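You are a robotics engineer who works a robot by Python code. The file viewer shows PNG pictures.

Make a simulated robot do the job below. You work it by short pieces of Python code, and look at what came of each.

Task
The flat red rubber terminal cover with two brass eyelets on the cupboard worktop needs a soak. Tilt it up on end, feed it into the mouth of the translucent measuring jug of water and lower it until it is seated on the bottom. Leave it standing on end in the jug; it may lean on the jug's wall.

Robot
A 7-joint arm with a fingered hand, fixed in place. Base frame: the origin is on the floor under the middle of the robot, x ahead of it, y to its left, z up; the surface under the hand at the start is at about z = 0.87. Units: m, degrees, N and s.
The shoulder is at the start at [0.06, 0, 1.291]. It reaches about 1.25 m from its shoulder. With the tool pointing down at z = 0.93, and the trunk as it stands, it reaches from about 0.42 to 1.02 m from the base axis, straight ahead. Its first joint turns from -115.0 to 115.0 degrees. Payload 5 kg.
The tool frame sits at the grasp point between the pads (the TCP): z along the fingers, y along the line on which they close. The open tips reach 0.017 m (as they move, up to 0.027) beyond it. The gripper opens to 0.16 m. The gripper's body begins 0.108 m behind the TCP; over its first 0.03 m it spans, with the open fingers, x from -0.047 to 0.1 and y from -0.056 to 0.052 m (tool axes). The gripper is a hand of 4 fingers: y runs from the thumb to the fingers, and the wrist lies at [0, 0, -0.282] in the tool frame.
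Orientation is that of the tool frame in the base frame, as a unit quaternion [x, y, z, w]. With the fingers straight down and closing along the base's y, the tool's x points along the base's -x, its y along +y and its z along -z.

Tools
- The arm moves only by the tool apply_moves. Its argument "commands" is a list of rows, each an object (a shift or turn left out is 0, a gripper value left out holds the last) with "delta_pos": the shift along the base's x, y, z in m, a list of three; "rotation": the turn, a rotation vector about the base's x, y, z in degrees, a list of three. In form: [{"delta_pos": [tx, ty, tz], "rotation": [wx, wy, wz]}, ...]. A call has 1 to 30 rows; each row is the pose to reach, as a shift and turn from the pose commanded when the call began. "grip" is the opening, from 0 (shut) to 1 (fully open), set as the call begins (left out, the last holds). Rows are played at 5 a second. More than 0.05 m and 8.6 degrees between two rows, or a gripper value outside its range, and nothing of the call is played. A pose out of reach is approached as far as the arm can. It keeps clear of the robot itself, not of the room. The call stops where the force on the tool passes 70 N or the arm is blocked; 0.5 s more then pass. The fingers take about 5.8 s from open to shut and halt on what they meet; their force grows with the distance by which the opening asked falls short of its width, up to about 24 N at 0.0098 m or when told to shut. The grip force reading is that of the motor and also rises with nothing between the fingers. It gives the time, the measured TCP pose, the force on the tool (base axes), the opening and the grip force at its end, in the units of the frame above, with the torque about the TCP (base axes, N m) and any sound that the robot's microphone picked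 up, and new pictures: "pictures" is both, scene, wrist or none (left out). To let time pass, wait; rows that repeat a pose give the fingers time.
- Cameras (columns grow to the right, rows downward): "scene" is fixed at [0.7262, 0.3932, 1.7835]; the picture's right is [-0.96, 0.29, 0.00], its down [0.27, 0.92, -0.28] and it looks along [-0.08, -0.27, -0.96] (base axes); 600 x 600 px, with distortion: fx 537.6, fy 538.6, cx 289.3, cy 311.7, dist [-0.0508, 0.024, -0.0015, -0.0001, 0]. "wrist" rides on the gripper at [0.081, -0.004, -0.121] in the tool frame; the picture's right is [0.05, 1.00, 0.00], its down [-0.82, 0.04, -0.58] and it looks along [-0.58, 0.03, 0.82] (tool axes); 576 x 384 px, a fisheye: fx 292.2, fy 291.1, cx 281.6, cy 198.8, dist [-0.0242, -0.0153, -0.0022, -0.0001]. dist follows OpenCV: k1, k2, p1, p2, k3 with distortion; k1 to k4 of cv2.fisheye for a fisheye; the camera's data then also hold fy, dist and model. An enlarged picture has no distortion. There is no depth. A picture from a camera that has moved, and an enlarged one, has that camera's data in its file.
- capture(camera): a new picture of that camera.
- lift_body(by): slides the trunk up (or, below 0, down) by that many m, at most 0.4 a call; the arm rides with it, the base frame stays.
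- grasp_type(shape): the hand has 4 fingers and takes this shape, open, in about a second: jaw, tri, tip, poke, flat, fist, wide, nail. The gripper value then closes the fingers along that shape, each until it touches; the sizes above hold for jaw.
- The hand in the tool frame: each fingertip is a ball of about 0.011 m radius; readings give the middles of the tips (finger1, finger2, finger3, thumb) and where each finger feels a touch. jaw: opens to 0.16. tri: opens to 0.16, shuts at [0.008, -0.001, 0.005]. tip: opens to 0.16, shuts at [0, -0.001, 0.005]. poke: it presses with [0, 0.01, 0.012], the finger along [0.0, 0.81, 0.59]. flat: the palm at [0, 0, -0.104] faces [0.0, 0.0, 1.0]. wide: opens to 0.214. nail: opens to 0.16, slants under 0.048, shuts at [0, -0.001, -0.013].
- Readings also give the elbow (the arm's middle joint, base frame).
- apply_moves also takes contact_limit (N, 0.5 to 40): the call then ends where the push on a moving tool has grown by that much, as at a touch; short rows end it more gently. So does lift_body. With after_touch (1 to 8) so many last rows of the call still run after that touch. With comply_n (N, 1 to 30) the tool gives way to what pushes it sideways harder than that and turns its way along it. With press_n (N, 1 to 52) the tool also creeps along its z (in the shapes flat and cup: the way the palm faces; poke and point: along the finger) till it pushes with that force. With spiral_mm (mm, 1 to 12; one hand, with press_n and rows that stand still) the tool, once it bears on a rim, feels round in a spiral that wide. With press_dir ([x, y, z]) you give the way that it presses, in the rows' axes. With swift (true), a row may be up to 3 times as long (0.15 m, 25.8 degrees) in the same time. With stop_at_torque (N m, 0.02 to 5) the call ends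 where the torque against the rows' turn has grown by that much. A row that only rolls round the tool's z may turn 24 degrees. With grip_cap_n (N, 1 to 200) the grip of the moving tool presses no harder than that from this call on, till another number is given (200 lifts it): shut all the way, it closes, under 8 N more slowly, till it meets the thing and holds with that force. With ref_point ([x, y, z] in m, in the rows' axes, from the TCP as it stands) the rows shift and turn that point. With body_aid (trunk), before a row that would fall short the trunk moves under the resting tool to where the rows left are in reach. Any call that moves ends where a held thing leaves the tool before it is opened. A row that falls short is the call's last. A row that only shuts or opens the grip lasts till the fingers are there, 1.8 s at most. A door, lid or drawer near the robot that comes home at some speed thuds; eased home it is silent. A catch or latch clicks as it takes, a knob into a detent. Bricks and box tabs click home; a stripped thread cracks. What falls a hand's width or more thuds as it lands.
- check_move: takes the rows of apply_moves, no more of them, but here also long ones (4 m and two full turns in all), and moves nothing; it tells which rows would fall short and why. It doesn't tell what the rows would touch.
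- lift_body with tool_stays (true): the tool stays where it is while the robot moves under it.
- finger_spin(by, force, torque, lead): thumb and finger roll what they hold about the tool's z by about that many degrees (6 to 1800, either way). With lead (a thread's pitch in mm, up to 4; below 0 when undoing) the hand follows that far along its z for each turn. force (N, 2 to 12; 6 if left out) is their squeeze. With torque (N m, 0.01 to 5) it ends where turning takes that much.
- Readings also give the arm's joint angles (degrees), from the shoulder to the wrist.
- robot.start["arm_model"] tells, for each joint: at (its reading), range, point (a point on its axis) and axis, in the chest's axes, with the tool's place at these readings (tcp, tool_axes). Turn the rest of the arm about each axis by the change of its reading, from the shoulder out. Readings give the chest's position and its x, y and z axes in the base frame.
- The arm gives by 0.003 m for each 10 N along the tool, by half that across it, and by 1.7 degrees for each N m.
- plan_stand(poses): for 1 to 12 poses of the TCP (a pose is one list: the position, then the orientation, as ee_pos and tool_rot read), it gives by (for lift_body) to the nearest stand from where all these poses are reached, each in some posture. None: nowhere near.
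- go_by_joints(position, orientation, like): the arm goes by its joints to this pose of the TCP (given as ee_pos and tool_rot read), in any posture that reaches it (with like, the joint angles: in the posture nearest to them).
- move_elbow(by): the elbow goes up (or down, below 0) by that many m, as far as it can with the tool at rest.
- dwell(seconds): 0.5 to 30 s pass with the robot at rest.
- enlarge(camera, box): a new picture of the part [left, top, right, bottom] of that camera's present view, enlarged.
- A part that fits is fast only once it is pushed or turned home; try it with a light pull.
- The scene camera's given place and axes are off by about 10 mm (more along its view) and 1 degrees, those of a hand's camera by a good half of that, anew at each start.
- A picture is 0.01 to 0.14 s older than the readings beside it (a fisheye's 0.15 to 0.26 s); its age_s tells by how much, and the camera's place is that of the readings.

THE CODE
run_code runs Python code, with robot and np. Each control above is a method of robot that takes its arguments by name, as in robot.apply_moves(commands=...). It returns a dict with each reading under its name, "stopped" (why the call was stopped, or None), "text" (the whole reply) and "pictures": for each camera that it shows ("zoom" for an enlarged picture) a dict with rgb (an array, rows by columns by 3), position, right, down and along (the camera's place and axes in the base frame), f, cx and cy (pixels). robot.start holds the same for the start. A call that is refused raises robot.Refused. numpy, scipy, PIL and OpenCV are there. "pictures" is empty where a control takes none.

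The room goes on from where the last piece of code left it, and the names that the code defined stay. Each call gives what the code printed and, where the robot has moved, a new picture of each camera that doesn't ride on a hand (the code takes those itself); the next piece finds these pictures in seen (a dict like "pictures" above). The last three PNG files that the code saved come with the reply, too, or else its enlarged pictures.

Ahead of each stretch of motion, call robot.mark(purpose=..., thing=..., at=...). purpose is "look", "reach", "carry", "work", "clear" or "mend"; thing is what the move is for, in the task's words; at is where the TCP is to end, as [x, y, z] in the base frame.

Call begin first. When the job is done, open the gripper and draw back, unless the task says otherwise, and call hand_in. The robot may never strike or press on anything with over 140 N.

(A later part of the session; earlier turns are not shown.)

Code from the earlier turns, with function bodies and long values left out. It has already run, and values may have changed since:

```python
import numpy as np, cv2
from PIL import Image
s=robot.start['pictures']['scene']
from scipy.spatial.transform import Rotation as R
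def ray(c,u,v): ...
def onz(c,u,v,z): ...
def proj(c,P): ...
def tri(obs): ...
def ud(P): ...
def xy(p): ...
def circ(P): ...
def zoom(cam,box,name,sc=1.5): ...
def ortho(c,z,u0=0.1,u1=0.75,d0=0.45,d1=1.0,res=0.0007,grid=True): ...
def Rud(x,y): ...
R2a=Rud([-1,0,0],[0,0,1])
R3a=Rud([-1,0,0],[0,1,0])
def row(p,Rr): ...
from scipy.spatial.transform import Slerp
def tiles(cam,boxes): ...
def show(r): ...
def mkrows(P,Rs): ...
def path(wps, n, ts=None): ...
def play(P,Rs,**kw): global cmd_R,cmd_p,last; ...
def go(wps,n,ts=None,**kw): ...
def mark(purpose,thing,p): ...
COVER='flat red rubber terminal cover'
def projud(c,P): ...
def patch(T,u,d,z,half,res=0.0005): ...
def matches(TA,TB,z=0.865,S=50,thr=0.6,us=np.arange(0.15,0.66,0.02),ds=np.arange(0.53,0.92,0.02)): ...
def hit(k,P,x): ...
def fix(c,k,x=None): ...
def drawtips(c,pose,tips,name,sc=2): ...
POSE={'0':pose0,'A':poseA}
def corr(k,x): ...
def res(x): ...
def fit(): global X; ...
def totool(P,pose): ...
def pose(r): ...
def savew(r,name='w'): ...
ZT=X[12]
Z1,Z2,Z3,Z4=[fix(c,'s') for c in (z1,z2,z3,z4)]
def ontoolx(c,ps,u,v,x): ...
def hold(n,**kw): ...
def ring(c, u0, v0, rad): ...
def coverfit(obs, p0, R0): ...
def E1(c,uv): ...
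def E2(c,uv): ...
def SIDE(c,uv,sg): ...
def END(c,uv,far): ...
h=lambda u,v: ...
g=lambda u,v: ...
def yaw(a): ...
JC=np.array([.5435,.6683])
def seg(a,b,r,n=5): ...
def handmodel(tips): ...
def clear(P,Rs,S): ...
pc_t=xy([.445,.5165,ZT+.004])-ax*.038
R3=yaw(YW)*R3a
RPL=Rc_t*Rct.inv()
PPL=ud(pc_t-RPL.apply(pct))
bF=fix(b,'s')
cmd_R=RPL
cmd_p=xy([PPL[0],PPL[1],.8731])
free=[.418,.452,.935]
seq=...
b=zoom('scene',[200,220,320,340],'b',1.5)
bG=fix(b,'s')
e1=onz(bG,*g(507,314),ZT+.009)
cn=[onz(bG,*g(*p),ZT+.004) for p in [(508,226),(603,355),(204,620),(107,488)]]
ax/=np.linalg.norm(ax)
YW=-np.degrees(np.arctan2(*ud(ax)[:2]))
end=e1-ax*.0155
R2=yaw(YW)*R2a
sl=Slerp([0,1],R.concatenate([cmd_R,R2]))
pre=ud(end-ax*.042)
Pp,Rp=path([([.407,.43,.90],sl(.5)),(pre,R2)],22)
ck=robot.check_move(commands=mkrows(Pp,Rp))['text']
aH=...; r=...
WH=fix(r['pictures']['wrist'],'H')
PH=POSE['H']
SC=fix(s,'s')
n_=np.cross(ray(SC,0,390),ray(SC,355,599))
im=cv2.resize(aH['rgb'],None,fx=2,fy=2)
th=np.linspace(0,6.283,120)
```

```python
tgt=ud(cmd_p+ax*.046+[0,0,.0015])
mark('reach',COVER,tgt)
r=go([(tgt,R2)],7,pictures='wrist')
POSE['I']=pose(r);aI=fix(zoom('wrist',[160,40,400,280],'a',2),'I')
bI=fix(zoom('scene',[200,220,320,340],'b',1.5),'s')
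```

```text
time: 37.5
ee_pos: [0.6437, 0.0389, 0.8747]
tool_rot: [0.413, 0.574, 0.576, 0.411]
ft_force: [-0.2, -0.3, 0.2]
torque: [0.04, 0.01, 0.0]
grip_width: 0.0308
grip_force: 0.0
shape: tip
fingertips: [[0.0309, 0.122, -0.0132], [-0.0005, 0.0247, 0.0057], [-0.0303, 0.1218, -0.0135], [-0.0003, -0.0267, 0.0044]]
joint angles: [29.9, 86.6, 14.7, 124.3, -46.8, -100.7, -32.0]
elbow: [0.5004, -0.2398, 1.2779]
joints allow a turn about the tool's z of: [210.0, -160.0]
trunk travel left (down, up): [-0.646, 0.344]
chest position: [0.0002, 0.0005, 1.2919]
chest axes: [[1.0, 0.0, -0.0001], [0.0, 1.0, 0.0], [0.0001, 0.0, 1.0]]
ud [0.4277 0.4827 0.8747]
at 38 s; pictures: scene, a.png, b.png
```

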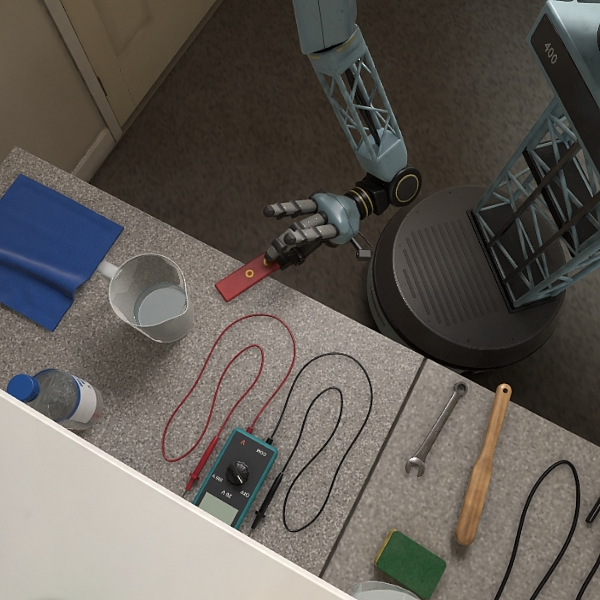

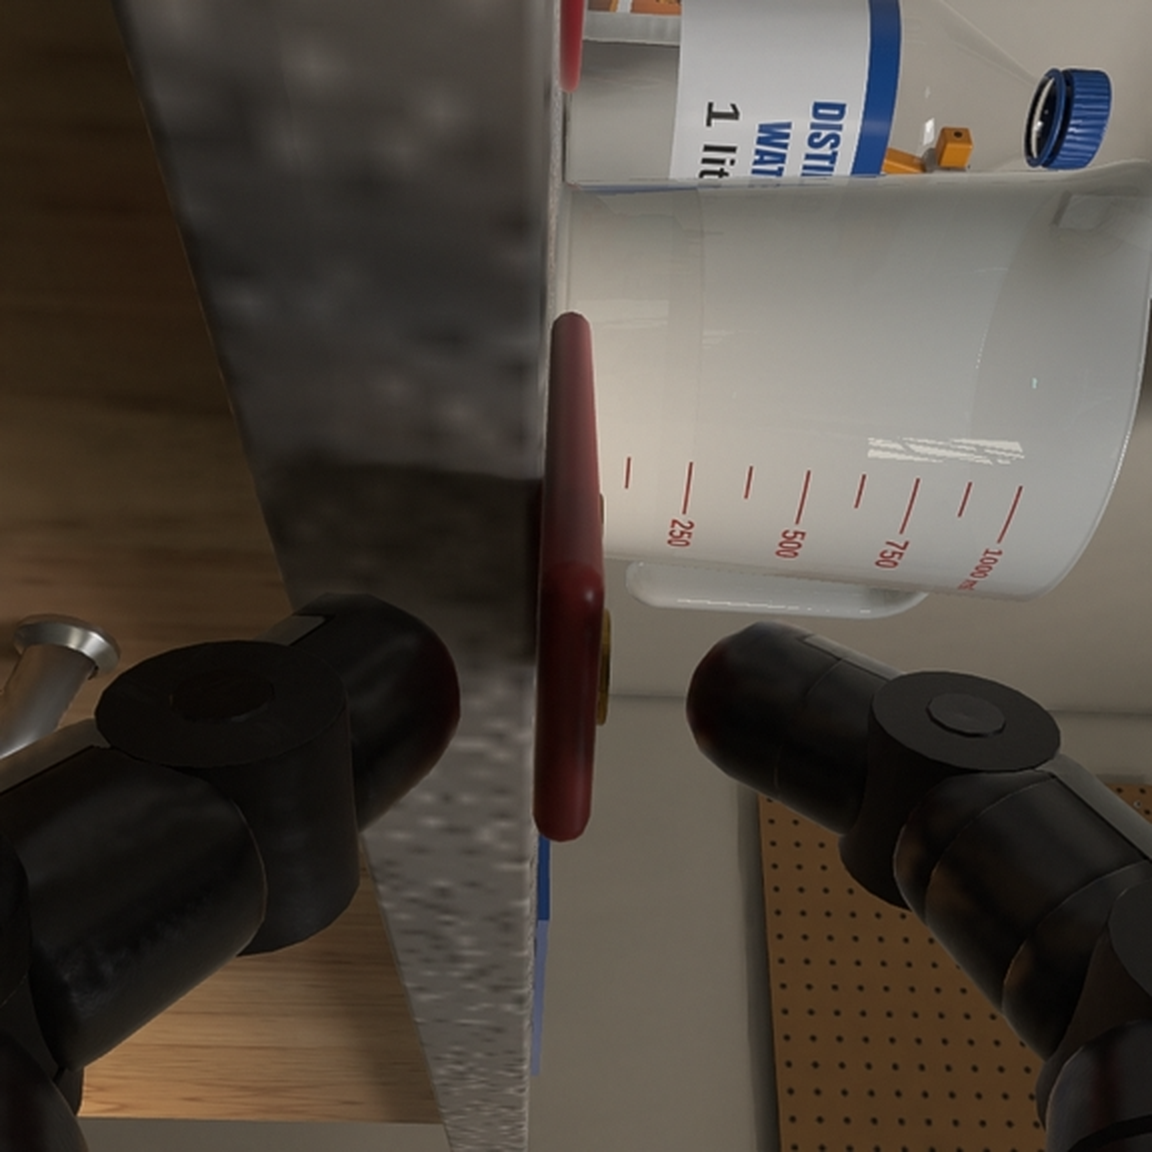

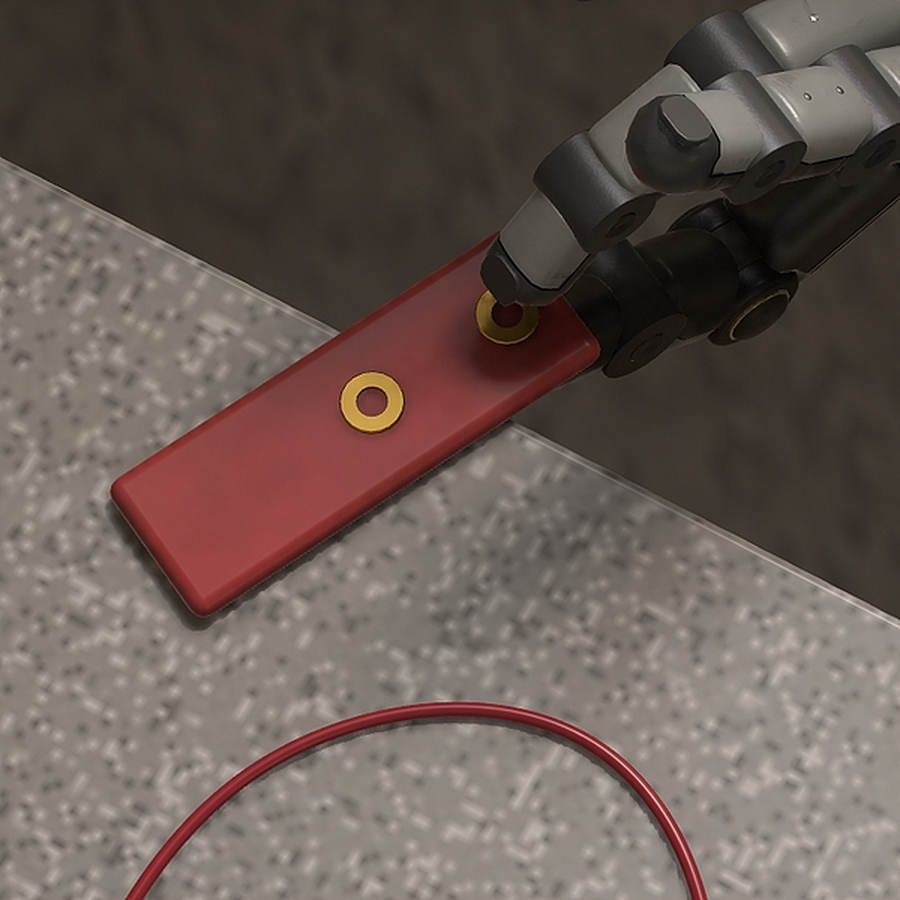

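```python
print('corner centres',ontoolx(aI,POSE['I'],573/2,582/2,.018),ontoolx(aI,POSE['I'],561/2,826/2,-.018),'eyelet',ontoolx(aI,POSE['I'],605/2,668/2,0))
r=hold(2,grip=0,grip_cap_n=13,pictures='wrist');savew(r)
POSE['J']=pose(r);aJ=fix(zoom('wrist',[160,40,400,280],'a',2),'J')
```

```text
corner centres [ 0.018  -0.0005  0.0028] [-0.018  -0.0006  0.0021] eyelet [0.     0.0046 0.0139]
time: 39.7
ee_pos: [0.6439, 0.0389, 0.8747]
tool_rot: [0.412, 0.574, 0.576, 0.411]
ft_force: [-0.3, 0.7, 0.9]
mean force: [0.28, 0.03, 0.3]
torque: [-0.01, -0.05, -0.02]
grip_width: 0.0046
grip_force: 13.3
shape: tip
fingertips: [[0.0302, 0.1048, -0.0006], [0.0001, 0.0096, 0.0056], [-0.0298, 0.1053, 0.0005], [-0.0005, -0.0152, 0.0032]]
touch: [-, [0.0001, 0.0028, 0.0057], -, [0.0002, -0.0043, 0.003]]
joint angles: [29.8, 86.6, 14.6, 124.2, -46.8, -100.7, -31.9]
elbow: [0.5004, -0.2398, 1.2779]
joints allow a turn about the tool's z of: [210.0, -160.0]
trunk travel left (down, up): [-0.646, 0.344]
chest position: [0.0001, 0.0006, 1.2919]
chest axes: [[1.0, 0.0, -0.0001], [0.0, 1.0, 0.0], [0.0001, 0.0, 1.0]]
ud [0.4278 0.4828 0.8747]
at 40 s; pictures: scene, w.png, a.png
```

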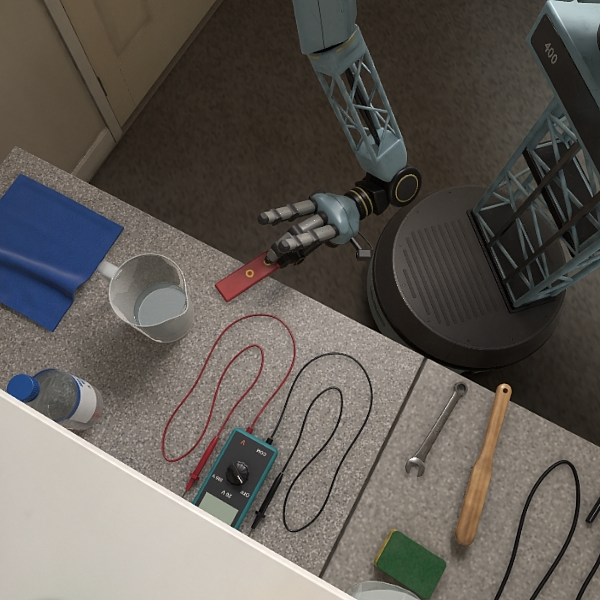

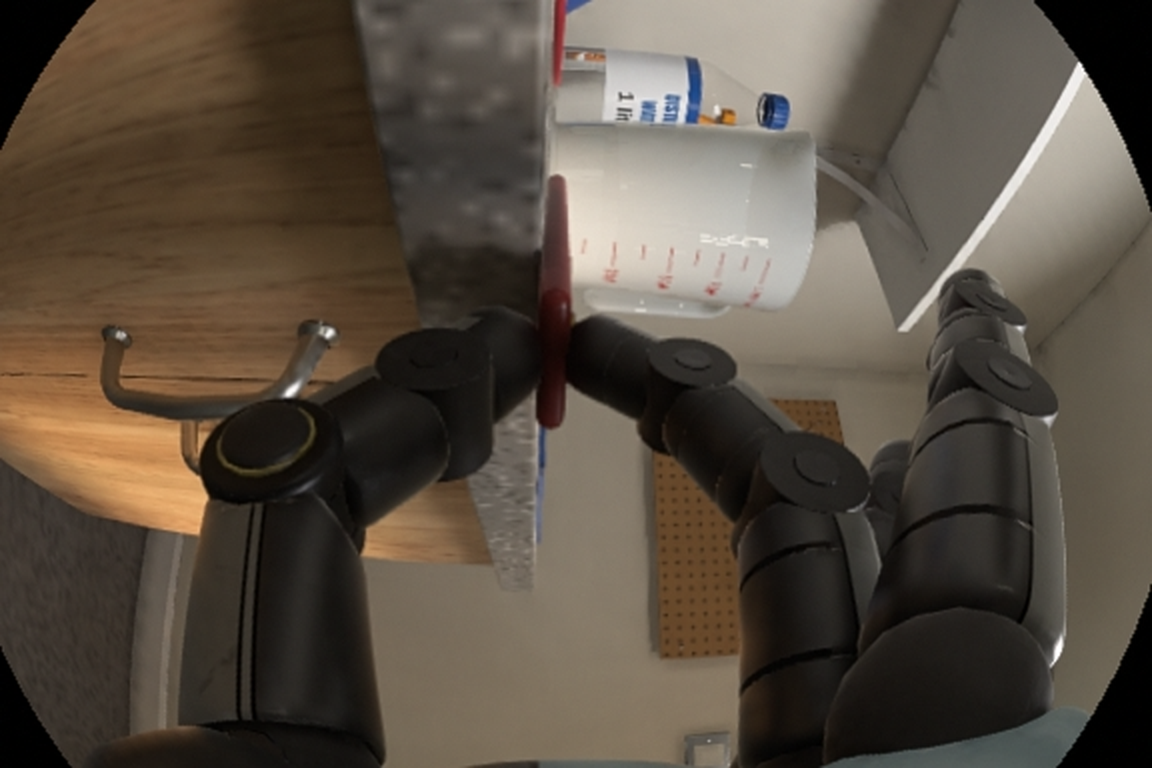

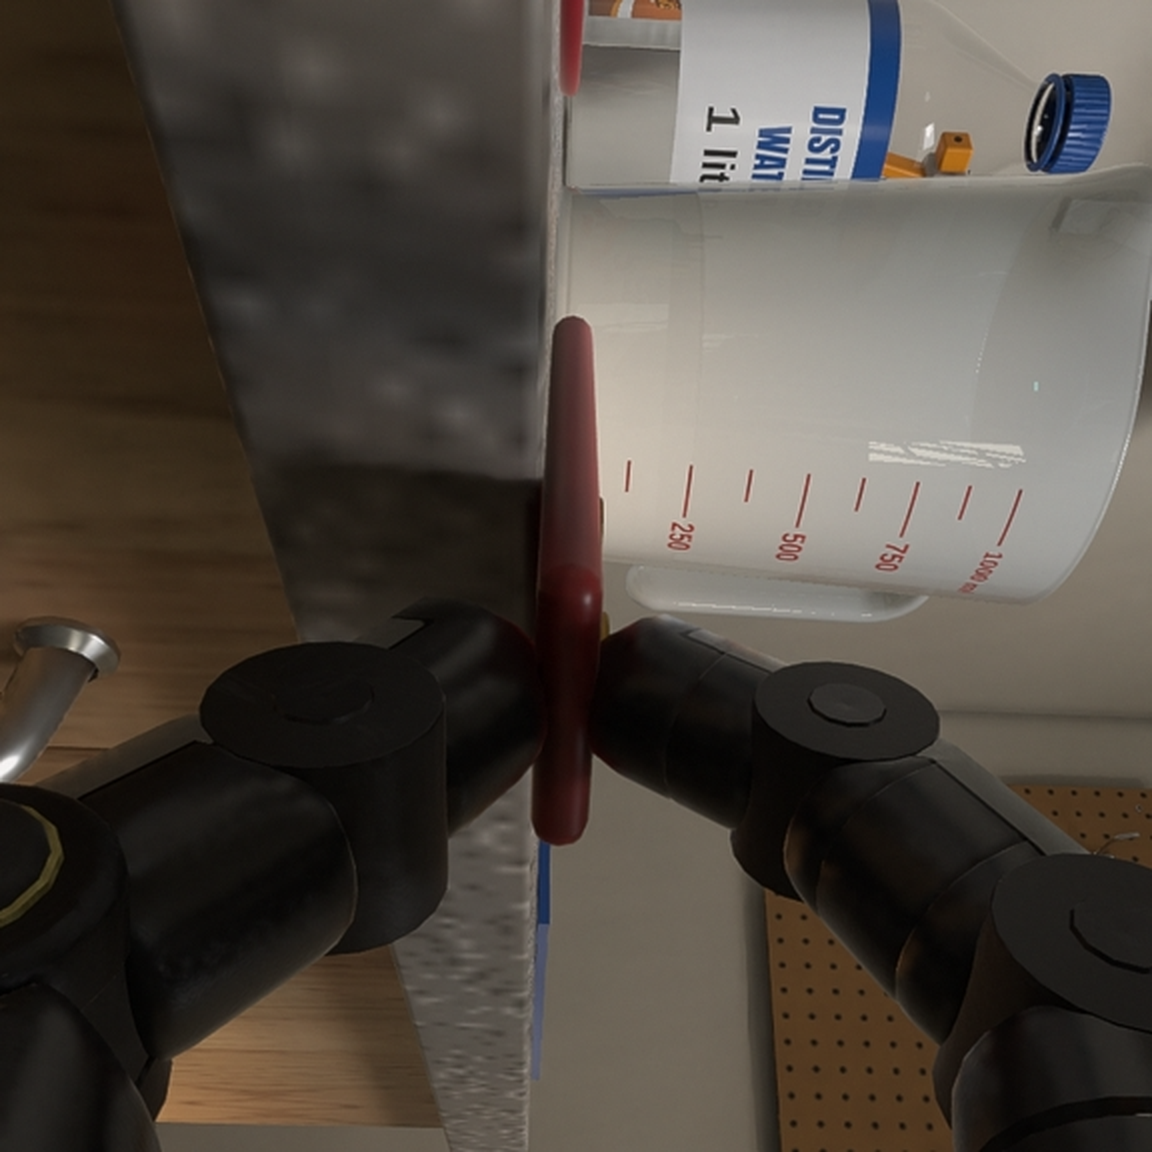

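```python
bJ=fix(zoom('scene',[240,230,300,290],'b',1.5),'s')
fb=onz(bI,*g(523,266),.8994);print('finger ball from end',(fb-end)@ax,np.cross(fb-end,ax)[2])
for x in (-.002,0,.002):
    print(x,ontoolx(aJ,POSE['J'],571/2,588/2,.0178+x),ontoolx(aJ,POSE['J'],560/2,828/2,-.0178+x),ontoolx(aJ,POSE['J'],573/2,331/2,.0178+x))
WJ=fix(r['pictures']['wrist'],'J')
for n,c_,uv,x in [('thumb DIP',aJ,(324,697),.0145),('finger DIP',aJ,(846,704),.0125),('thumb PIP',WJ,(265,438),.0165),('finger PIP',WJ,(816,466),.0138),('f1 PIP',WJ,(1010,375),.0438),('f1 DIP',WJ,(992,300),.0425)]:
    print(n,ontoolx(c_,POSE['J'],uv[0]/2,uv[1]/2,x))
drawtips(bJ,POSE['J'],np.array(r['fingertips']),'b',2)
drawtips(aJ,POSE['J'],np.array(r['fingertips']),'a',2)
```

```text
finger ball from end 0.009610087495687739 0.0005447501244587815
-0.002 [ 0.0158 -0.0007  0.0056] [-0.0198 -0.0007  0.0039] [ 0.0158 -0.0004  0.1196]
0 [ 0.0178 -0.0007  0.0016] [-0.0178 -0.0008  0.0014] [ 0.0178 -0.0005  0.112 ]
0.002 [ 0.0198 -0.0008 -0.0024] [-0.0158 -0.0008 -0.0011] [ 0.0198 -0.0006  0.1043]
thumb DIP [ 0.0145 -0.0261 -0.0189]
finger DIP [ 0.0125  0.0298 -0.0133]
thumb PIP [ 0.0165 -0.0516 -0.05  ]
finger PIP [ 0.0138  0.0461 -0.0496]
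f1 PIP [ 0.0438  0.0685 -0.0626]
f1 DIP [ 0.0425  0.0919 -0.0295]
at 40 s; pictures: b.png, a.png
```

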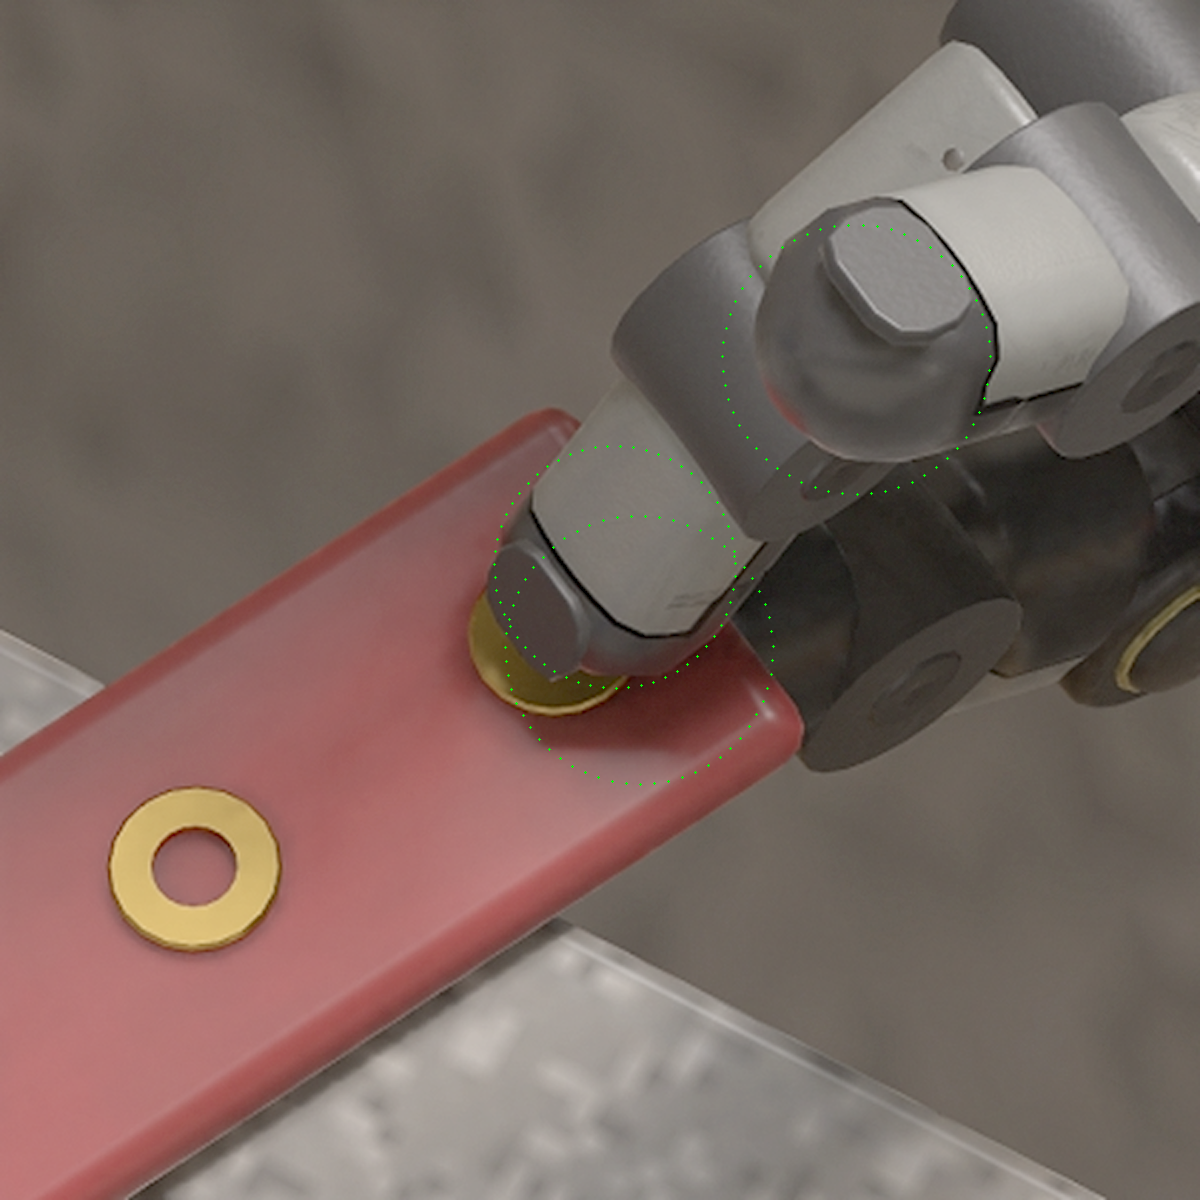

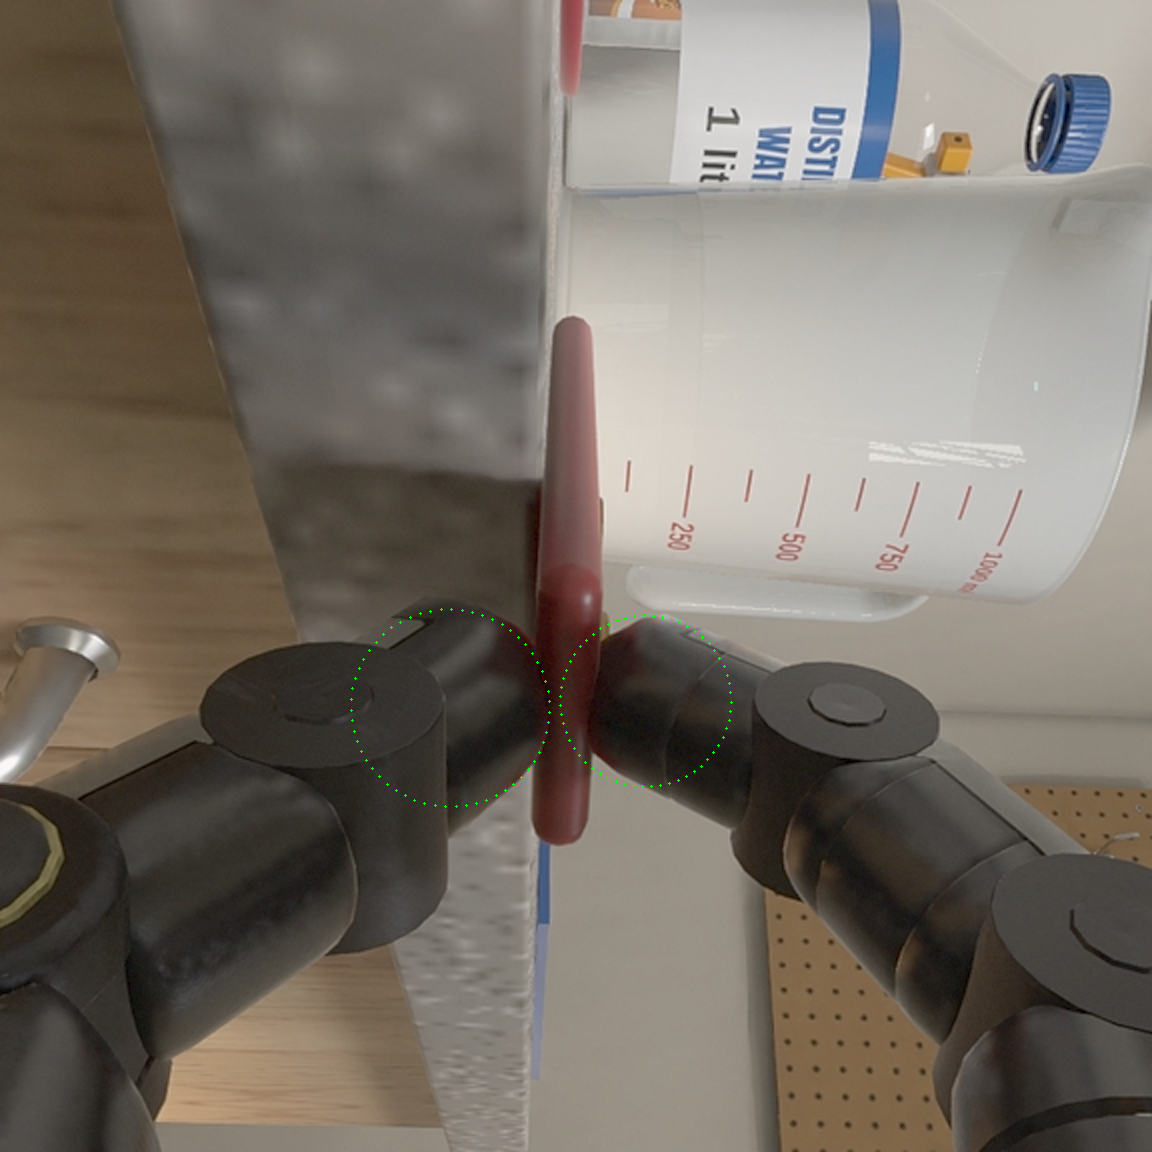

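```python
mark('carry',COVER,[JC[0],JC[1],1.155])
r=go([(ud(cmd_p)+[.001,.002,.035],R2)],5,pictures='wrist');savew(r)
POSE['K']=pose(r);aK=fix(zoom('wrist',[160,40,400,280],'a',2),'K')
R3=yaw(YW)*R3a;s23=Slerp([0,1],R.concatenate([R2,R3]))
wps=[([.442,.515,1.04],s23(.38)),([.478,.575,1.15],s23(.78)),([JC[0],JC[1],1.165],R3)]
Pp,Rp=path(wps,26)
SCV=np.array([[x,y*z/.12,z,.004] for x in(-.02,.02) for y in(0,-.025) for z in(.06,.09,.118)])
print(np.c_[clear(Pp,Rp,SCV)[:,:4],[ (p+q_.apply(SCV[:,:3]))[:,2].min() for p,q_ in zip(Pp,Rp)]])
print(robot.check_move(commands=mkrows(Pp,Rp))['text'])
```

```text
time: 41.2
ee_pos: [0.6489, 0.0398, 0.91]
tool_rot: [0.411, 0.573, 0.575, 0.414]
ft_force: [-0.6, -0.1, -0.9]
torque: [-0.03, 0.01, 0.01]
grip_width: 0.0049
grip_force: 13.2
shape: tip
fingertips: [[0.0303, 0.1074, -0.0013], [-0.0002, 0.0114, 0.0057], [-0.0302, 0.1076, -0.0005], [-0.0005, -0.0152, 0.0032]]
touch: [-, [0.0003, 0.0031, 0.005], -, [-0.0002, -0.0052, 0.0031]]
joint angles: [30.1, 82.6, 15.6, 127.7, -45.7, -100.2, -32.1]
elbow: [0.4999, -0.2437, 1.3156]
joints allow a turn about the tool's z of: [210.0, -160.0]
trunk travel left (down, up): [-0.646, 0.344]
chest position: [0.0002, 0.0006, 1.2918]
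chest axes: [[1.0, 0.0, -0.0001], [0.0, 1.0, 0.0], [0.0001, 0.0, 1.0]]
ud [0.4307 0.487  0.91  ]
[[0.4294 0.4864 0.9113 0.0382 0.8859]
 [0.4295 0.4869 0.916  0.0376 0.8883]
 [0.4297 0.4879 0.9239 0.0365 0.8923]
 [0.4302 0.4894 0.9348 0.0351 0.8978]
 [0.431  0.4917 0.9486 0.0332 0.9048]
 [0.4324 0.4949 0.9651 0.031  0.9133]
 [0.4343 0.499  0.9838 0.0287 0.9229]
 [0.4365 0.5037 1.0022 0.0267 0.9326]
 [0.439  0.5088 1.0201 0.025  0.9423]
 [0.4416 0.5141 1.0373 0.0237 0.9518]
 [0.4445 0.5199 1.0548 0.0227 0.9622]
 [0.448  0.5263 1.0733 0.0214 0.9744]
 [0.4521 0.5334 1.0919 0.0198 0.9875]
 [0.4569 0.5413 1.1097 0.0178 1.0004]
 [0.4623 0.5501 1.1255 0.0164 1.0123]
 [0.4683 0.5597 1.1385 0.0177 1.0221]
 [0.475  0.5702 1.1476 0.0189 1.0289]
 [0.4826 0.582  1.1526 0.0177 1.0327]
 [0.4924 0.5965 1.1567 0.018  1.0363]
 [0.5039 0.613  1.1602 0.0183 1.0397]
 [0.5151 0.6288 1.1626 0.0182 1.0424]
 [0.525  0.6425 1.164  0.0202 1.0444]
 [0.533  0.6536 1.1647 0.0215 1.0457]
 [0.5388 0.6617 1.1649 0.0223 1.0465]
 [0.5423 0.6667 1.165  0.0227 1.0469]
 [0.5435 0.6683 1.165  0.0228 1.047 ]]
every row is in reach
fingertips at the last pose, as now bent (base frame): [[0.949, 0.15, 1.166], [0.867, 0.091, 1.159], [0.969, 0.093, 1.166], [0.842, 0.082, 1.161]]
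at 41 s; pictures: scene, w.png, a.png
```

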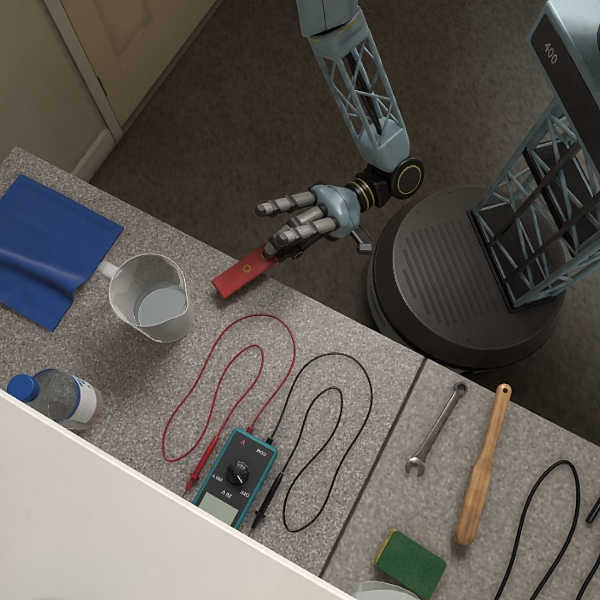

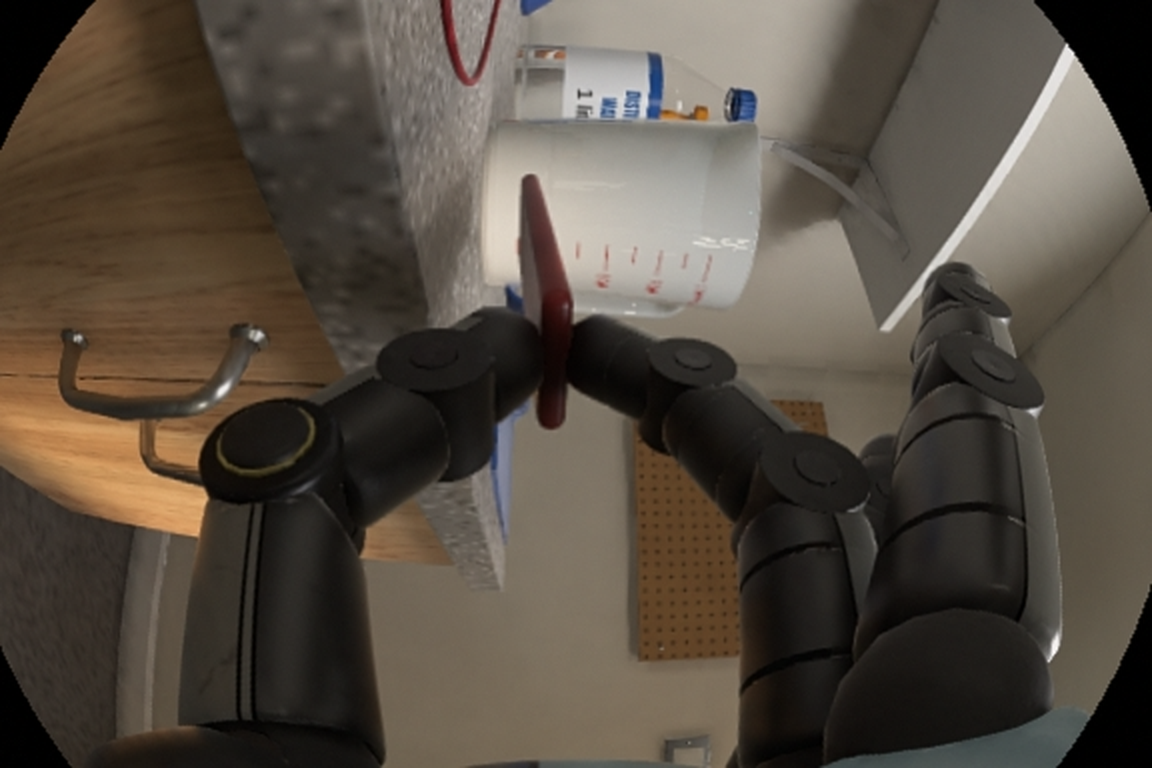

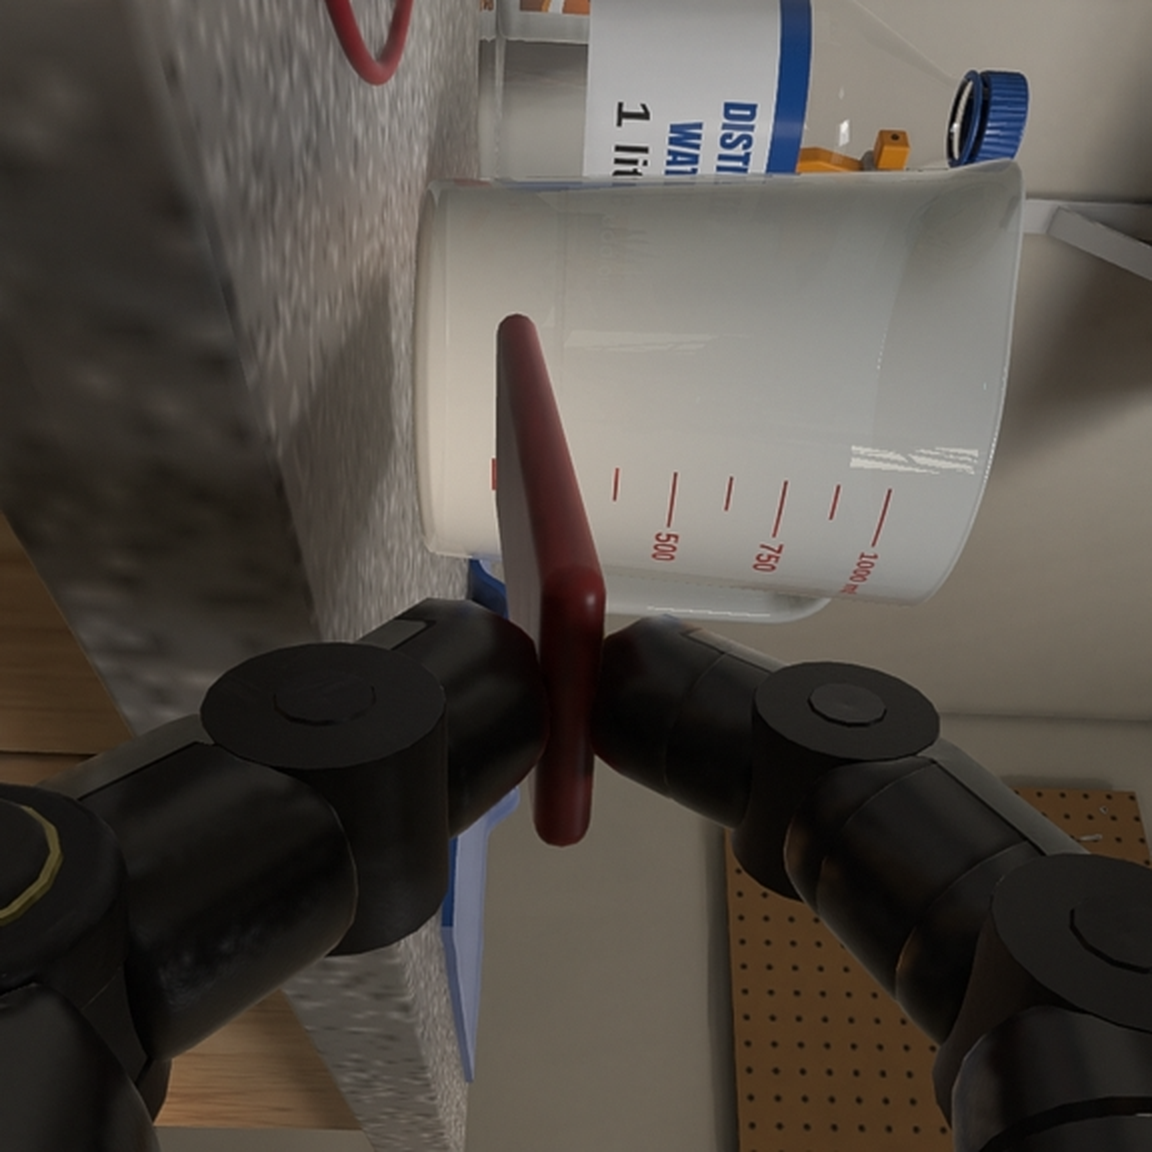

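```python
r=play(Pp,Rp,pictures='wrist');savew(r)
POSE['L']=pose(r);aL=fix(zoom('wrist',[160,0,400,240],'a',2),'L');WL=fix(r['pictures']['wrist'],'L')
bL=fix(zoom('scene',[20,200,220,400],'b',1.5),'s')
```

```text
time: 46.8
ee_pos: [0.8565, 0.0872, 1.1653]
tool_rot: [0.581, 0.814, 0.001, 0.003]
ft_force: [0.5, -0.2, -0.7]
torque: [0.01, -0.03, -0.02]
grip_width: 0.0049
grip_force: 13.2
shape: tip
fingertips: [[0.0303, 0.1074, -0.0013], [-0.0002, 0.0114, 0.0057], [-0.0302, 0.1076, -0.0005], [-0.0005, -0.0152, 0.0032]]
touch: [-, [-0.0004, 0.0027, 0.0051], -, [0.0001, -0.0053, 0.0041]]
joint angles: [1.2, 43.7, 12.6, 75.0, -10.0, 62.0, -6.2]
elbow: [0.4378, 0.0021, 1.6252]
joints allow a turn about the tool's z of: [210.0, -190.0]
trunk travel left (down, up): [-0.646, 0.344]
chest position: [0.0002, 0.0008, 1.2918]
chest axes: [[1.0, 0.0, -0.0001], [0.0, 1.0, -0.0001], [0.0001, 0.0001, 1.0]]
ud [0.544  0.6673 1.1653]
at 47 s; pictures: scene, w.png, a.png, b.png
```

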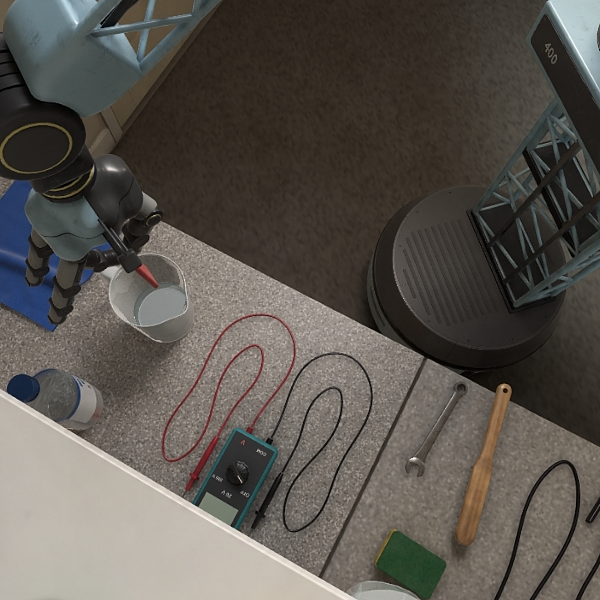

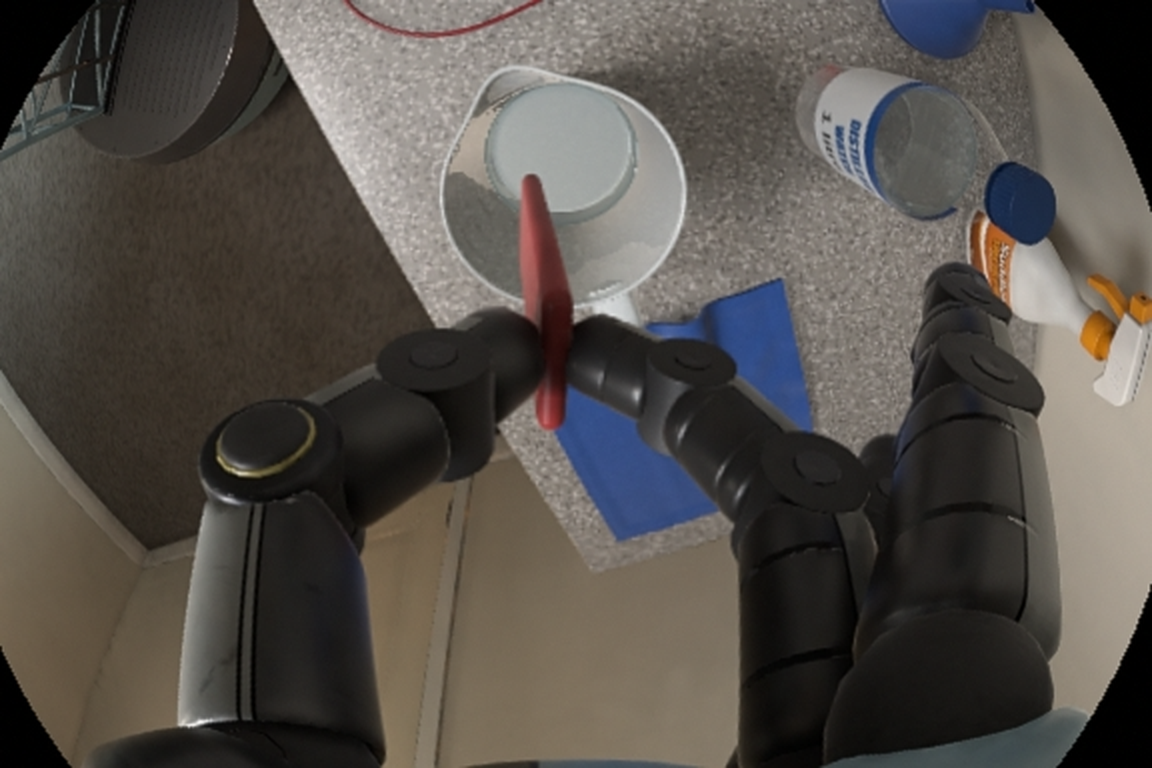

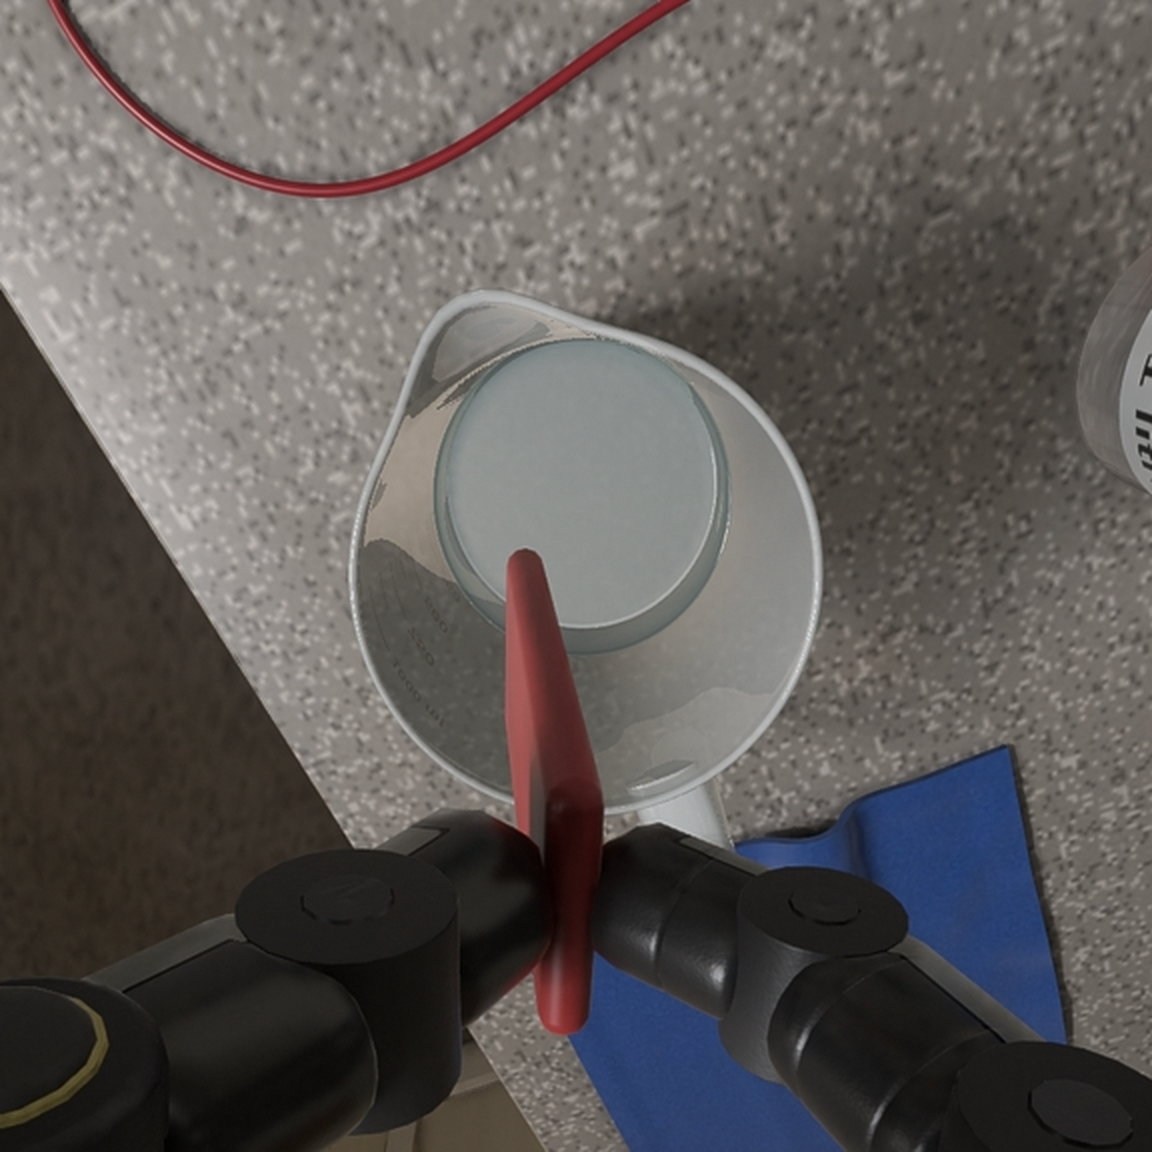

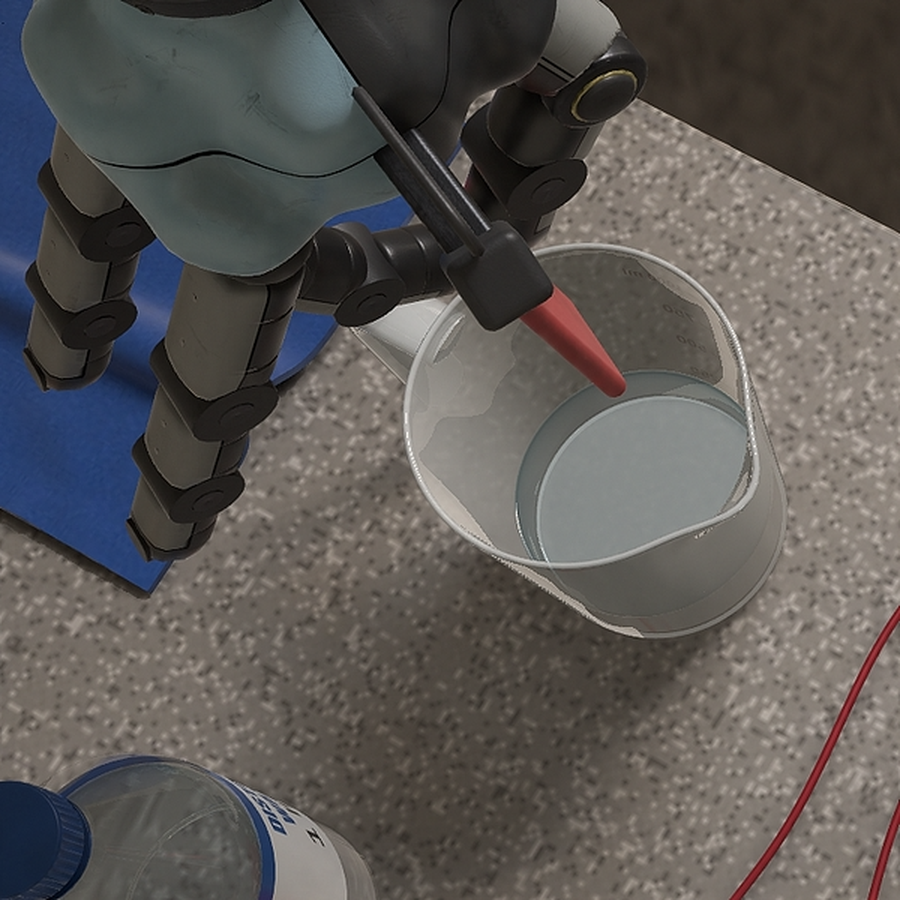

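```python
PL=POSE['L']
c0=ontoolx(aL,PL,575/2,800/2,.0178);c1=ontoolx(aL,PL,562/2,1018/2,-.0178);c2=ontoolx(aL,PL,525/2,561/2,.0175)
print(c0,c1,c2)
Pf,e=tri([(aL,525/2,561/2),(bL,617/1.5,387/1.5)]);print('foot corner',totool(Pf,PL),e)
rimL=[(353,590),(362,650),(400,725),(470,785),(660,801),(735,757),(795,675),(819,580),(803,482),(760,410)]
for z in(1.016,1.018): print('rim',circ([ud(onz(aL,*h(*p),z)) for p in rimL]))
print('floor',[circ([ud(onz(aL,*h(*p),z)) for p in [(445,500),(470,575),(585,628),(670,592),(716,500),(700,415)]]) for z in (.872,)],
      [circ([ud(onz(Z3,*p,z)) for p in [(243,380),(262,310),(320,256),(390,240),(460,260)]]) for z in(.870,.874,.878)])
tilt=np.degrees(np.arctan2(c0[1]-c2[1],.1135));print('tilt',tilt)
ydir=R3.apply([0,1,0]);xdir=R3.apply([1,0,0])
RF=R3*R.from_euler('x',-tilt,degrees=True);print('cover axis',RF.apply([0,c2[1]-c0[1],.1135]))
def pinchmodel(o):
    S=seg([0,-.0155-o,.004],[0,-.0261-o,-.019],.013)+seg([0,-.0261-o,-.019],[0,-.0516-.6*o,-.05],.0138,9)+seg([0,.0135+o,.005],[0,.0298+o,-.0133],.0115)+seg([0,.0298+o,-.0133],[0,.0461+.6*o,-.0496],.012,9)
    for x in(-.03,.03):S+=seg([x,.064,-.06],[x,.084,-.025],.0125)+seg([x,.084,-.025],[x,.095,.005],.0115)
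    return np.array(S)
for off in(0,.002,.004,.006,.008,.01):
    p=xy([JC[0],JC[1],.989])+ydir*off;print(off,[clear([p],[RF],pinchmodel(o))[0,3].round(4) for o in(0,.003,.005)])
```

```text
[ 0.0178 -0.0014  0.0034] [-0.0178 -0.0018  0.0024] [ 0.0175 -0.0125  0.1195]
foot corner [ 0.0172 -0.0134  0.12  ] [0.0009, 0.0009]
rim (array([0.5458, 0.6693]), np.float64(0.059), np.float64(0.0007))
rim (array([0.5452, 0.6695]), np.float64(0.0586), np.float64(0.0007))
floor [(array([0.5485, 0.6677]), np.float64(0.0498), np.float64(0.0009))] [(array([0.5486, 0.6663]), np.float64(0.0492), np.float64(0.0002)), (array([0.5472, 0.6669]), np.float64(0.049), np.float64(0.0002)), (array([0.5458, 0.6675]), np.float64(0.0488), np.float64(0.0002))]
tilt 5.584835960473206
cover axis [ 0.     0.    -0.114]
0 [np.float64(-0.0138), np.float64(-0.0138), np.float64(-0.0138)]
0.002 [np.float64(-0.0138), np.float64(-0.0138), np.float64(-0.0138)]
0.004 [np.float64(-0.0138), np.float64(-0.0138), np.float64(-0.0138)]
0.006 [np.float64(-0.0138), np.float64(-0.0138), np.float64(-0.0138)]
0.008 [np.float64(-0.0138), np.float64(-0.0138), np.float64(-0.0138)]
0.01 [np.float64(-0.0138), np.float64(-0.0138), np.float64(-0.0138)]
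at 47 s; pictures: none, as the robot has not moved
```

```python
JC=np.array([.5445,.6692])
def shell(p,r_,S):
    Q=ud(p+r_.apply(S[:,:3]));hh=Q[:,2]-ZT;rj=.050+.0083*np.clip(hh/.149,0,1)
    return np.hypot(np.linalg.norm(Q[:,:2]-JC,axis=1)-rj,np.maximum(hh-.148,0))-S[:,3]-.0015
for off in(0,.002,.004,.006,.008,.01):
    p=xy([JC[0],JC[1],.992])+ydir*off
    print(off,[(shell(p,RF,pinchmodel(o))[:14].min().round(4),shell(p,RF,pinchmodel(o))[14:28].min().round(4),shell(p,RF,pinchmodel(o))[28:].min().round(4)) for o in(0,.005)])
```

```text
0 [(np.float64(0.0002), np.float64(0.012), np.float64(0.0139)), (np.float64(-0.0029), np.float64(0.0082), np.float64(0.0139))]
0.002 [(np.float64(0.0014), np.float64(0.0102), np.float64(0.0154)), (np.float64(-0.0014), np.float64(0.0062), np.float64(0.0154))]
0.004 [(np.float64(0.0028), np.float64(0.0083), np.float64(0.017)), (np.float64(0.0002), np.float64(0.0043), np.float64(0.017))]
0.006 [(np.float64(0.0043), np.float64(0.0063), np.float64(0.0186)), (np.float64(0.0015), np.float64(0.0024), np.float64(0.0186))]
0.008 [(np.float64(0.0057), np.float64(0.0044), np.float64(0.0203)), (np.float64(0.003), np.float64(0.0006), np.float64(0.0203))]
0.01 [(np.float64(0.0071), np.float64(0.0025), np.float64(0.022)), (np.float64(0.0045), np.float64(-0.0013), np.float64(0.022))]
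at 47 s; pictures: none, as the robot has not moved
```

```python
PF=ud(xy([JC[0],JC[1],.992])+ydir*.0063)
mark('carry',COVER,PF)
r=go([([PF[0],PF[1],1.09],RF),([PF[0],PF[1],1.022],RF)],13,pictures='wrist');savew(r)
POSE['M']=pose(r);WM=fix(r['pictures']['wrist'],'M');aM=fix(zoom('wrist',[110,0,450,300],'a',2),'M')
bM=fix(zoom('scene',[70,220,220,370],'b',1.5),'s')
```

```text
time: 49.6
ee_pos: [0.8644, 0.0894, 1.0211]
tool_rot: [0.582, 0.812, 0.038, 0.029]
ft_force: [0.0, -0.5, -0.6]
torque: [-0.02, 0.06, -0.01]
grip_width: 0.0049
grip_force: 13.2
shape: tip
fingertips: [[0.0303, 0.1074, -0.0013], [0.0, 0.0107, 0.006], [-0.0302, 0.1076, -0.0005], [-0.0005, -0.0152, 0.0032]]
touch: [-, [-0.0005, 0.0025, 0.0049], -, [0.0, -0.0058, 0.004]]
joint angles: [1.1, 50.7, 11.2, 81.8, -10.9, 43.1, -5.5]
elbow: [0.4734, 0.0008, 1.5763]
joints allow a turn about the tool's z of: [220.0, -200.0]
trunk travel left (down, up): [-0.646, 0.344]
chest position: [0.0002, 0.0007, 1.2919]
chest axes: [[1.0, 0.0, -0.0002], [0.0, 1.0, -0.0001], [0.0002, 0.0001, 1.0]]
ud [0.548  0.6744 1.0211]
at 50 s; pictures: scene, w.png, a.png, b.png
```

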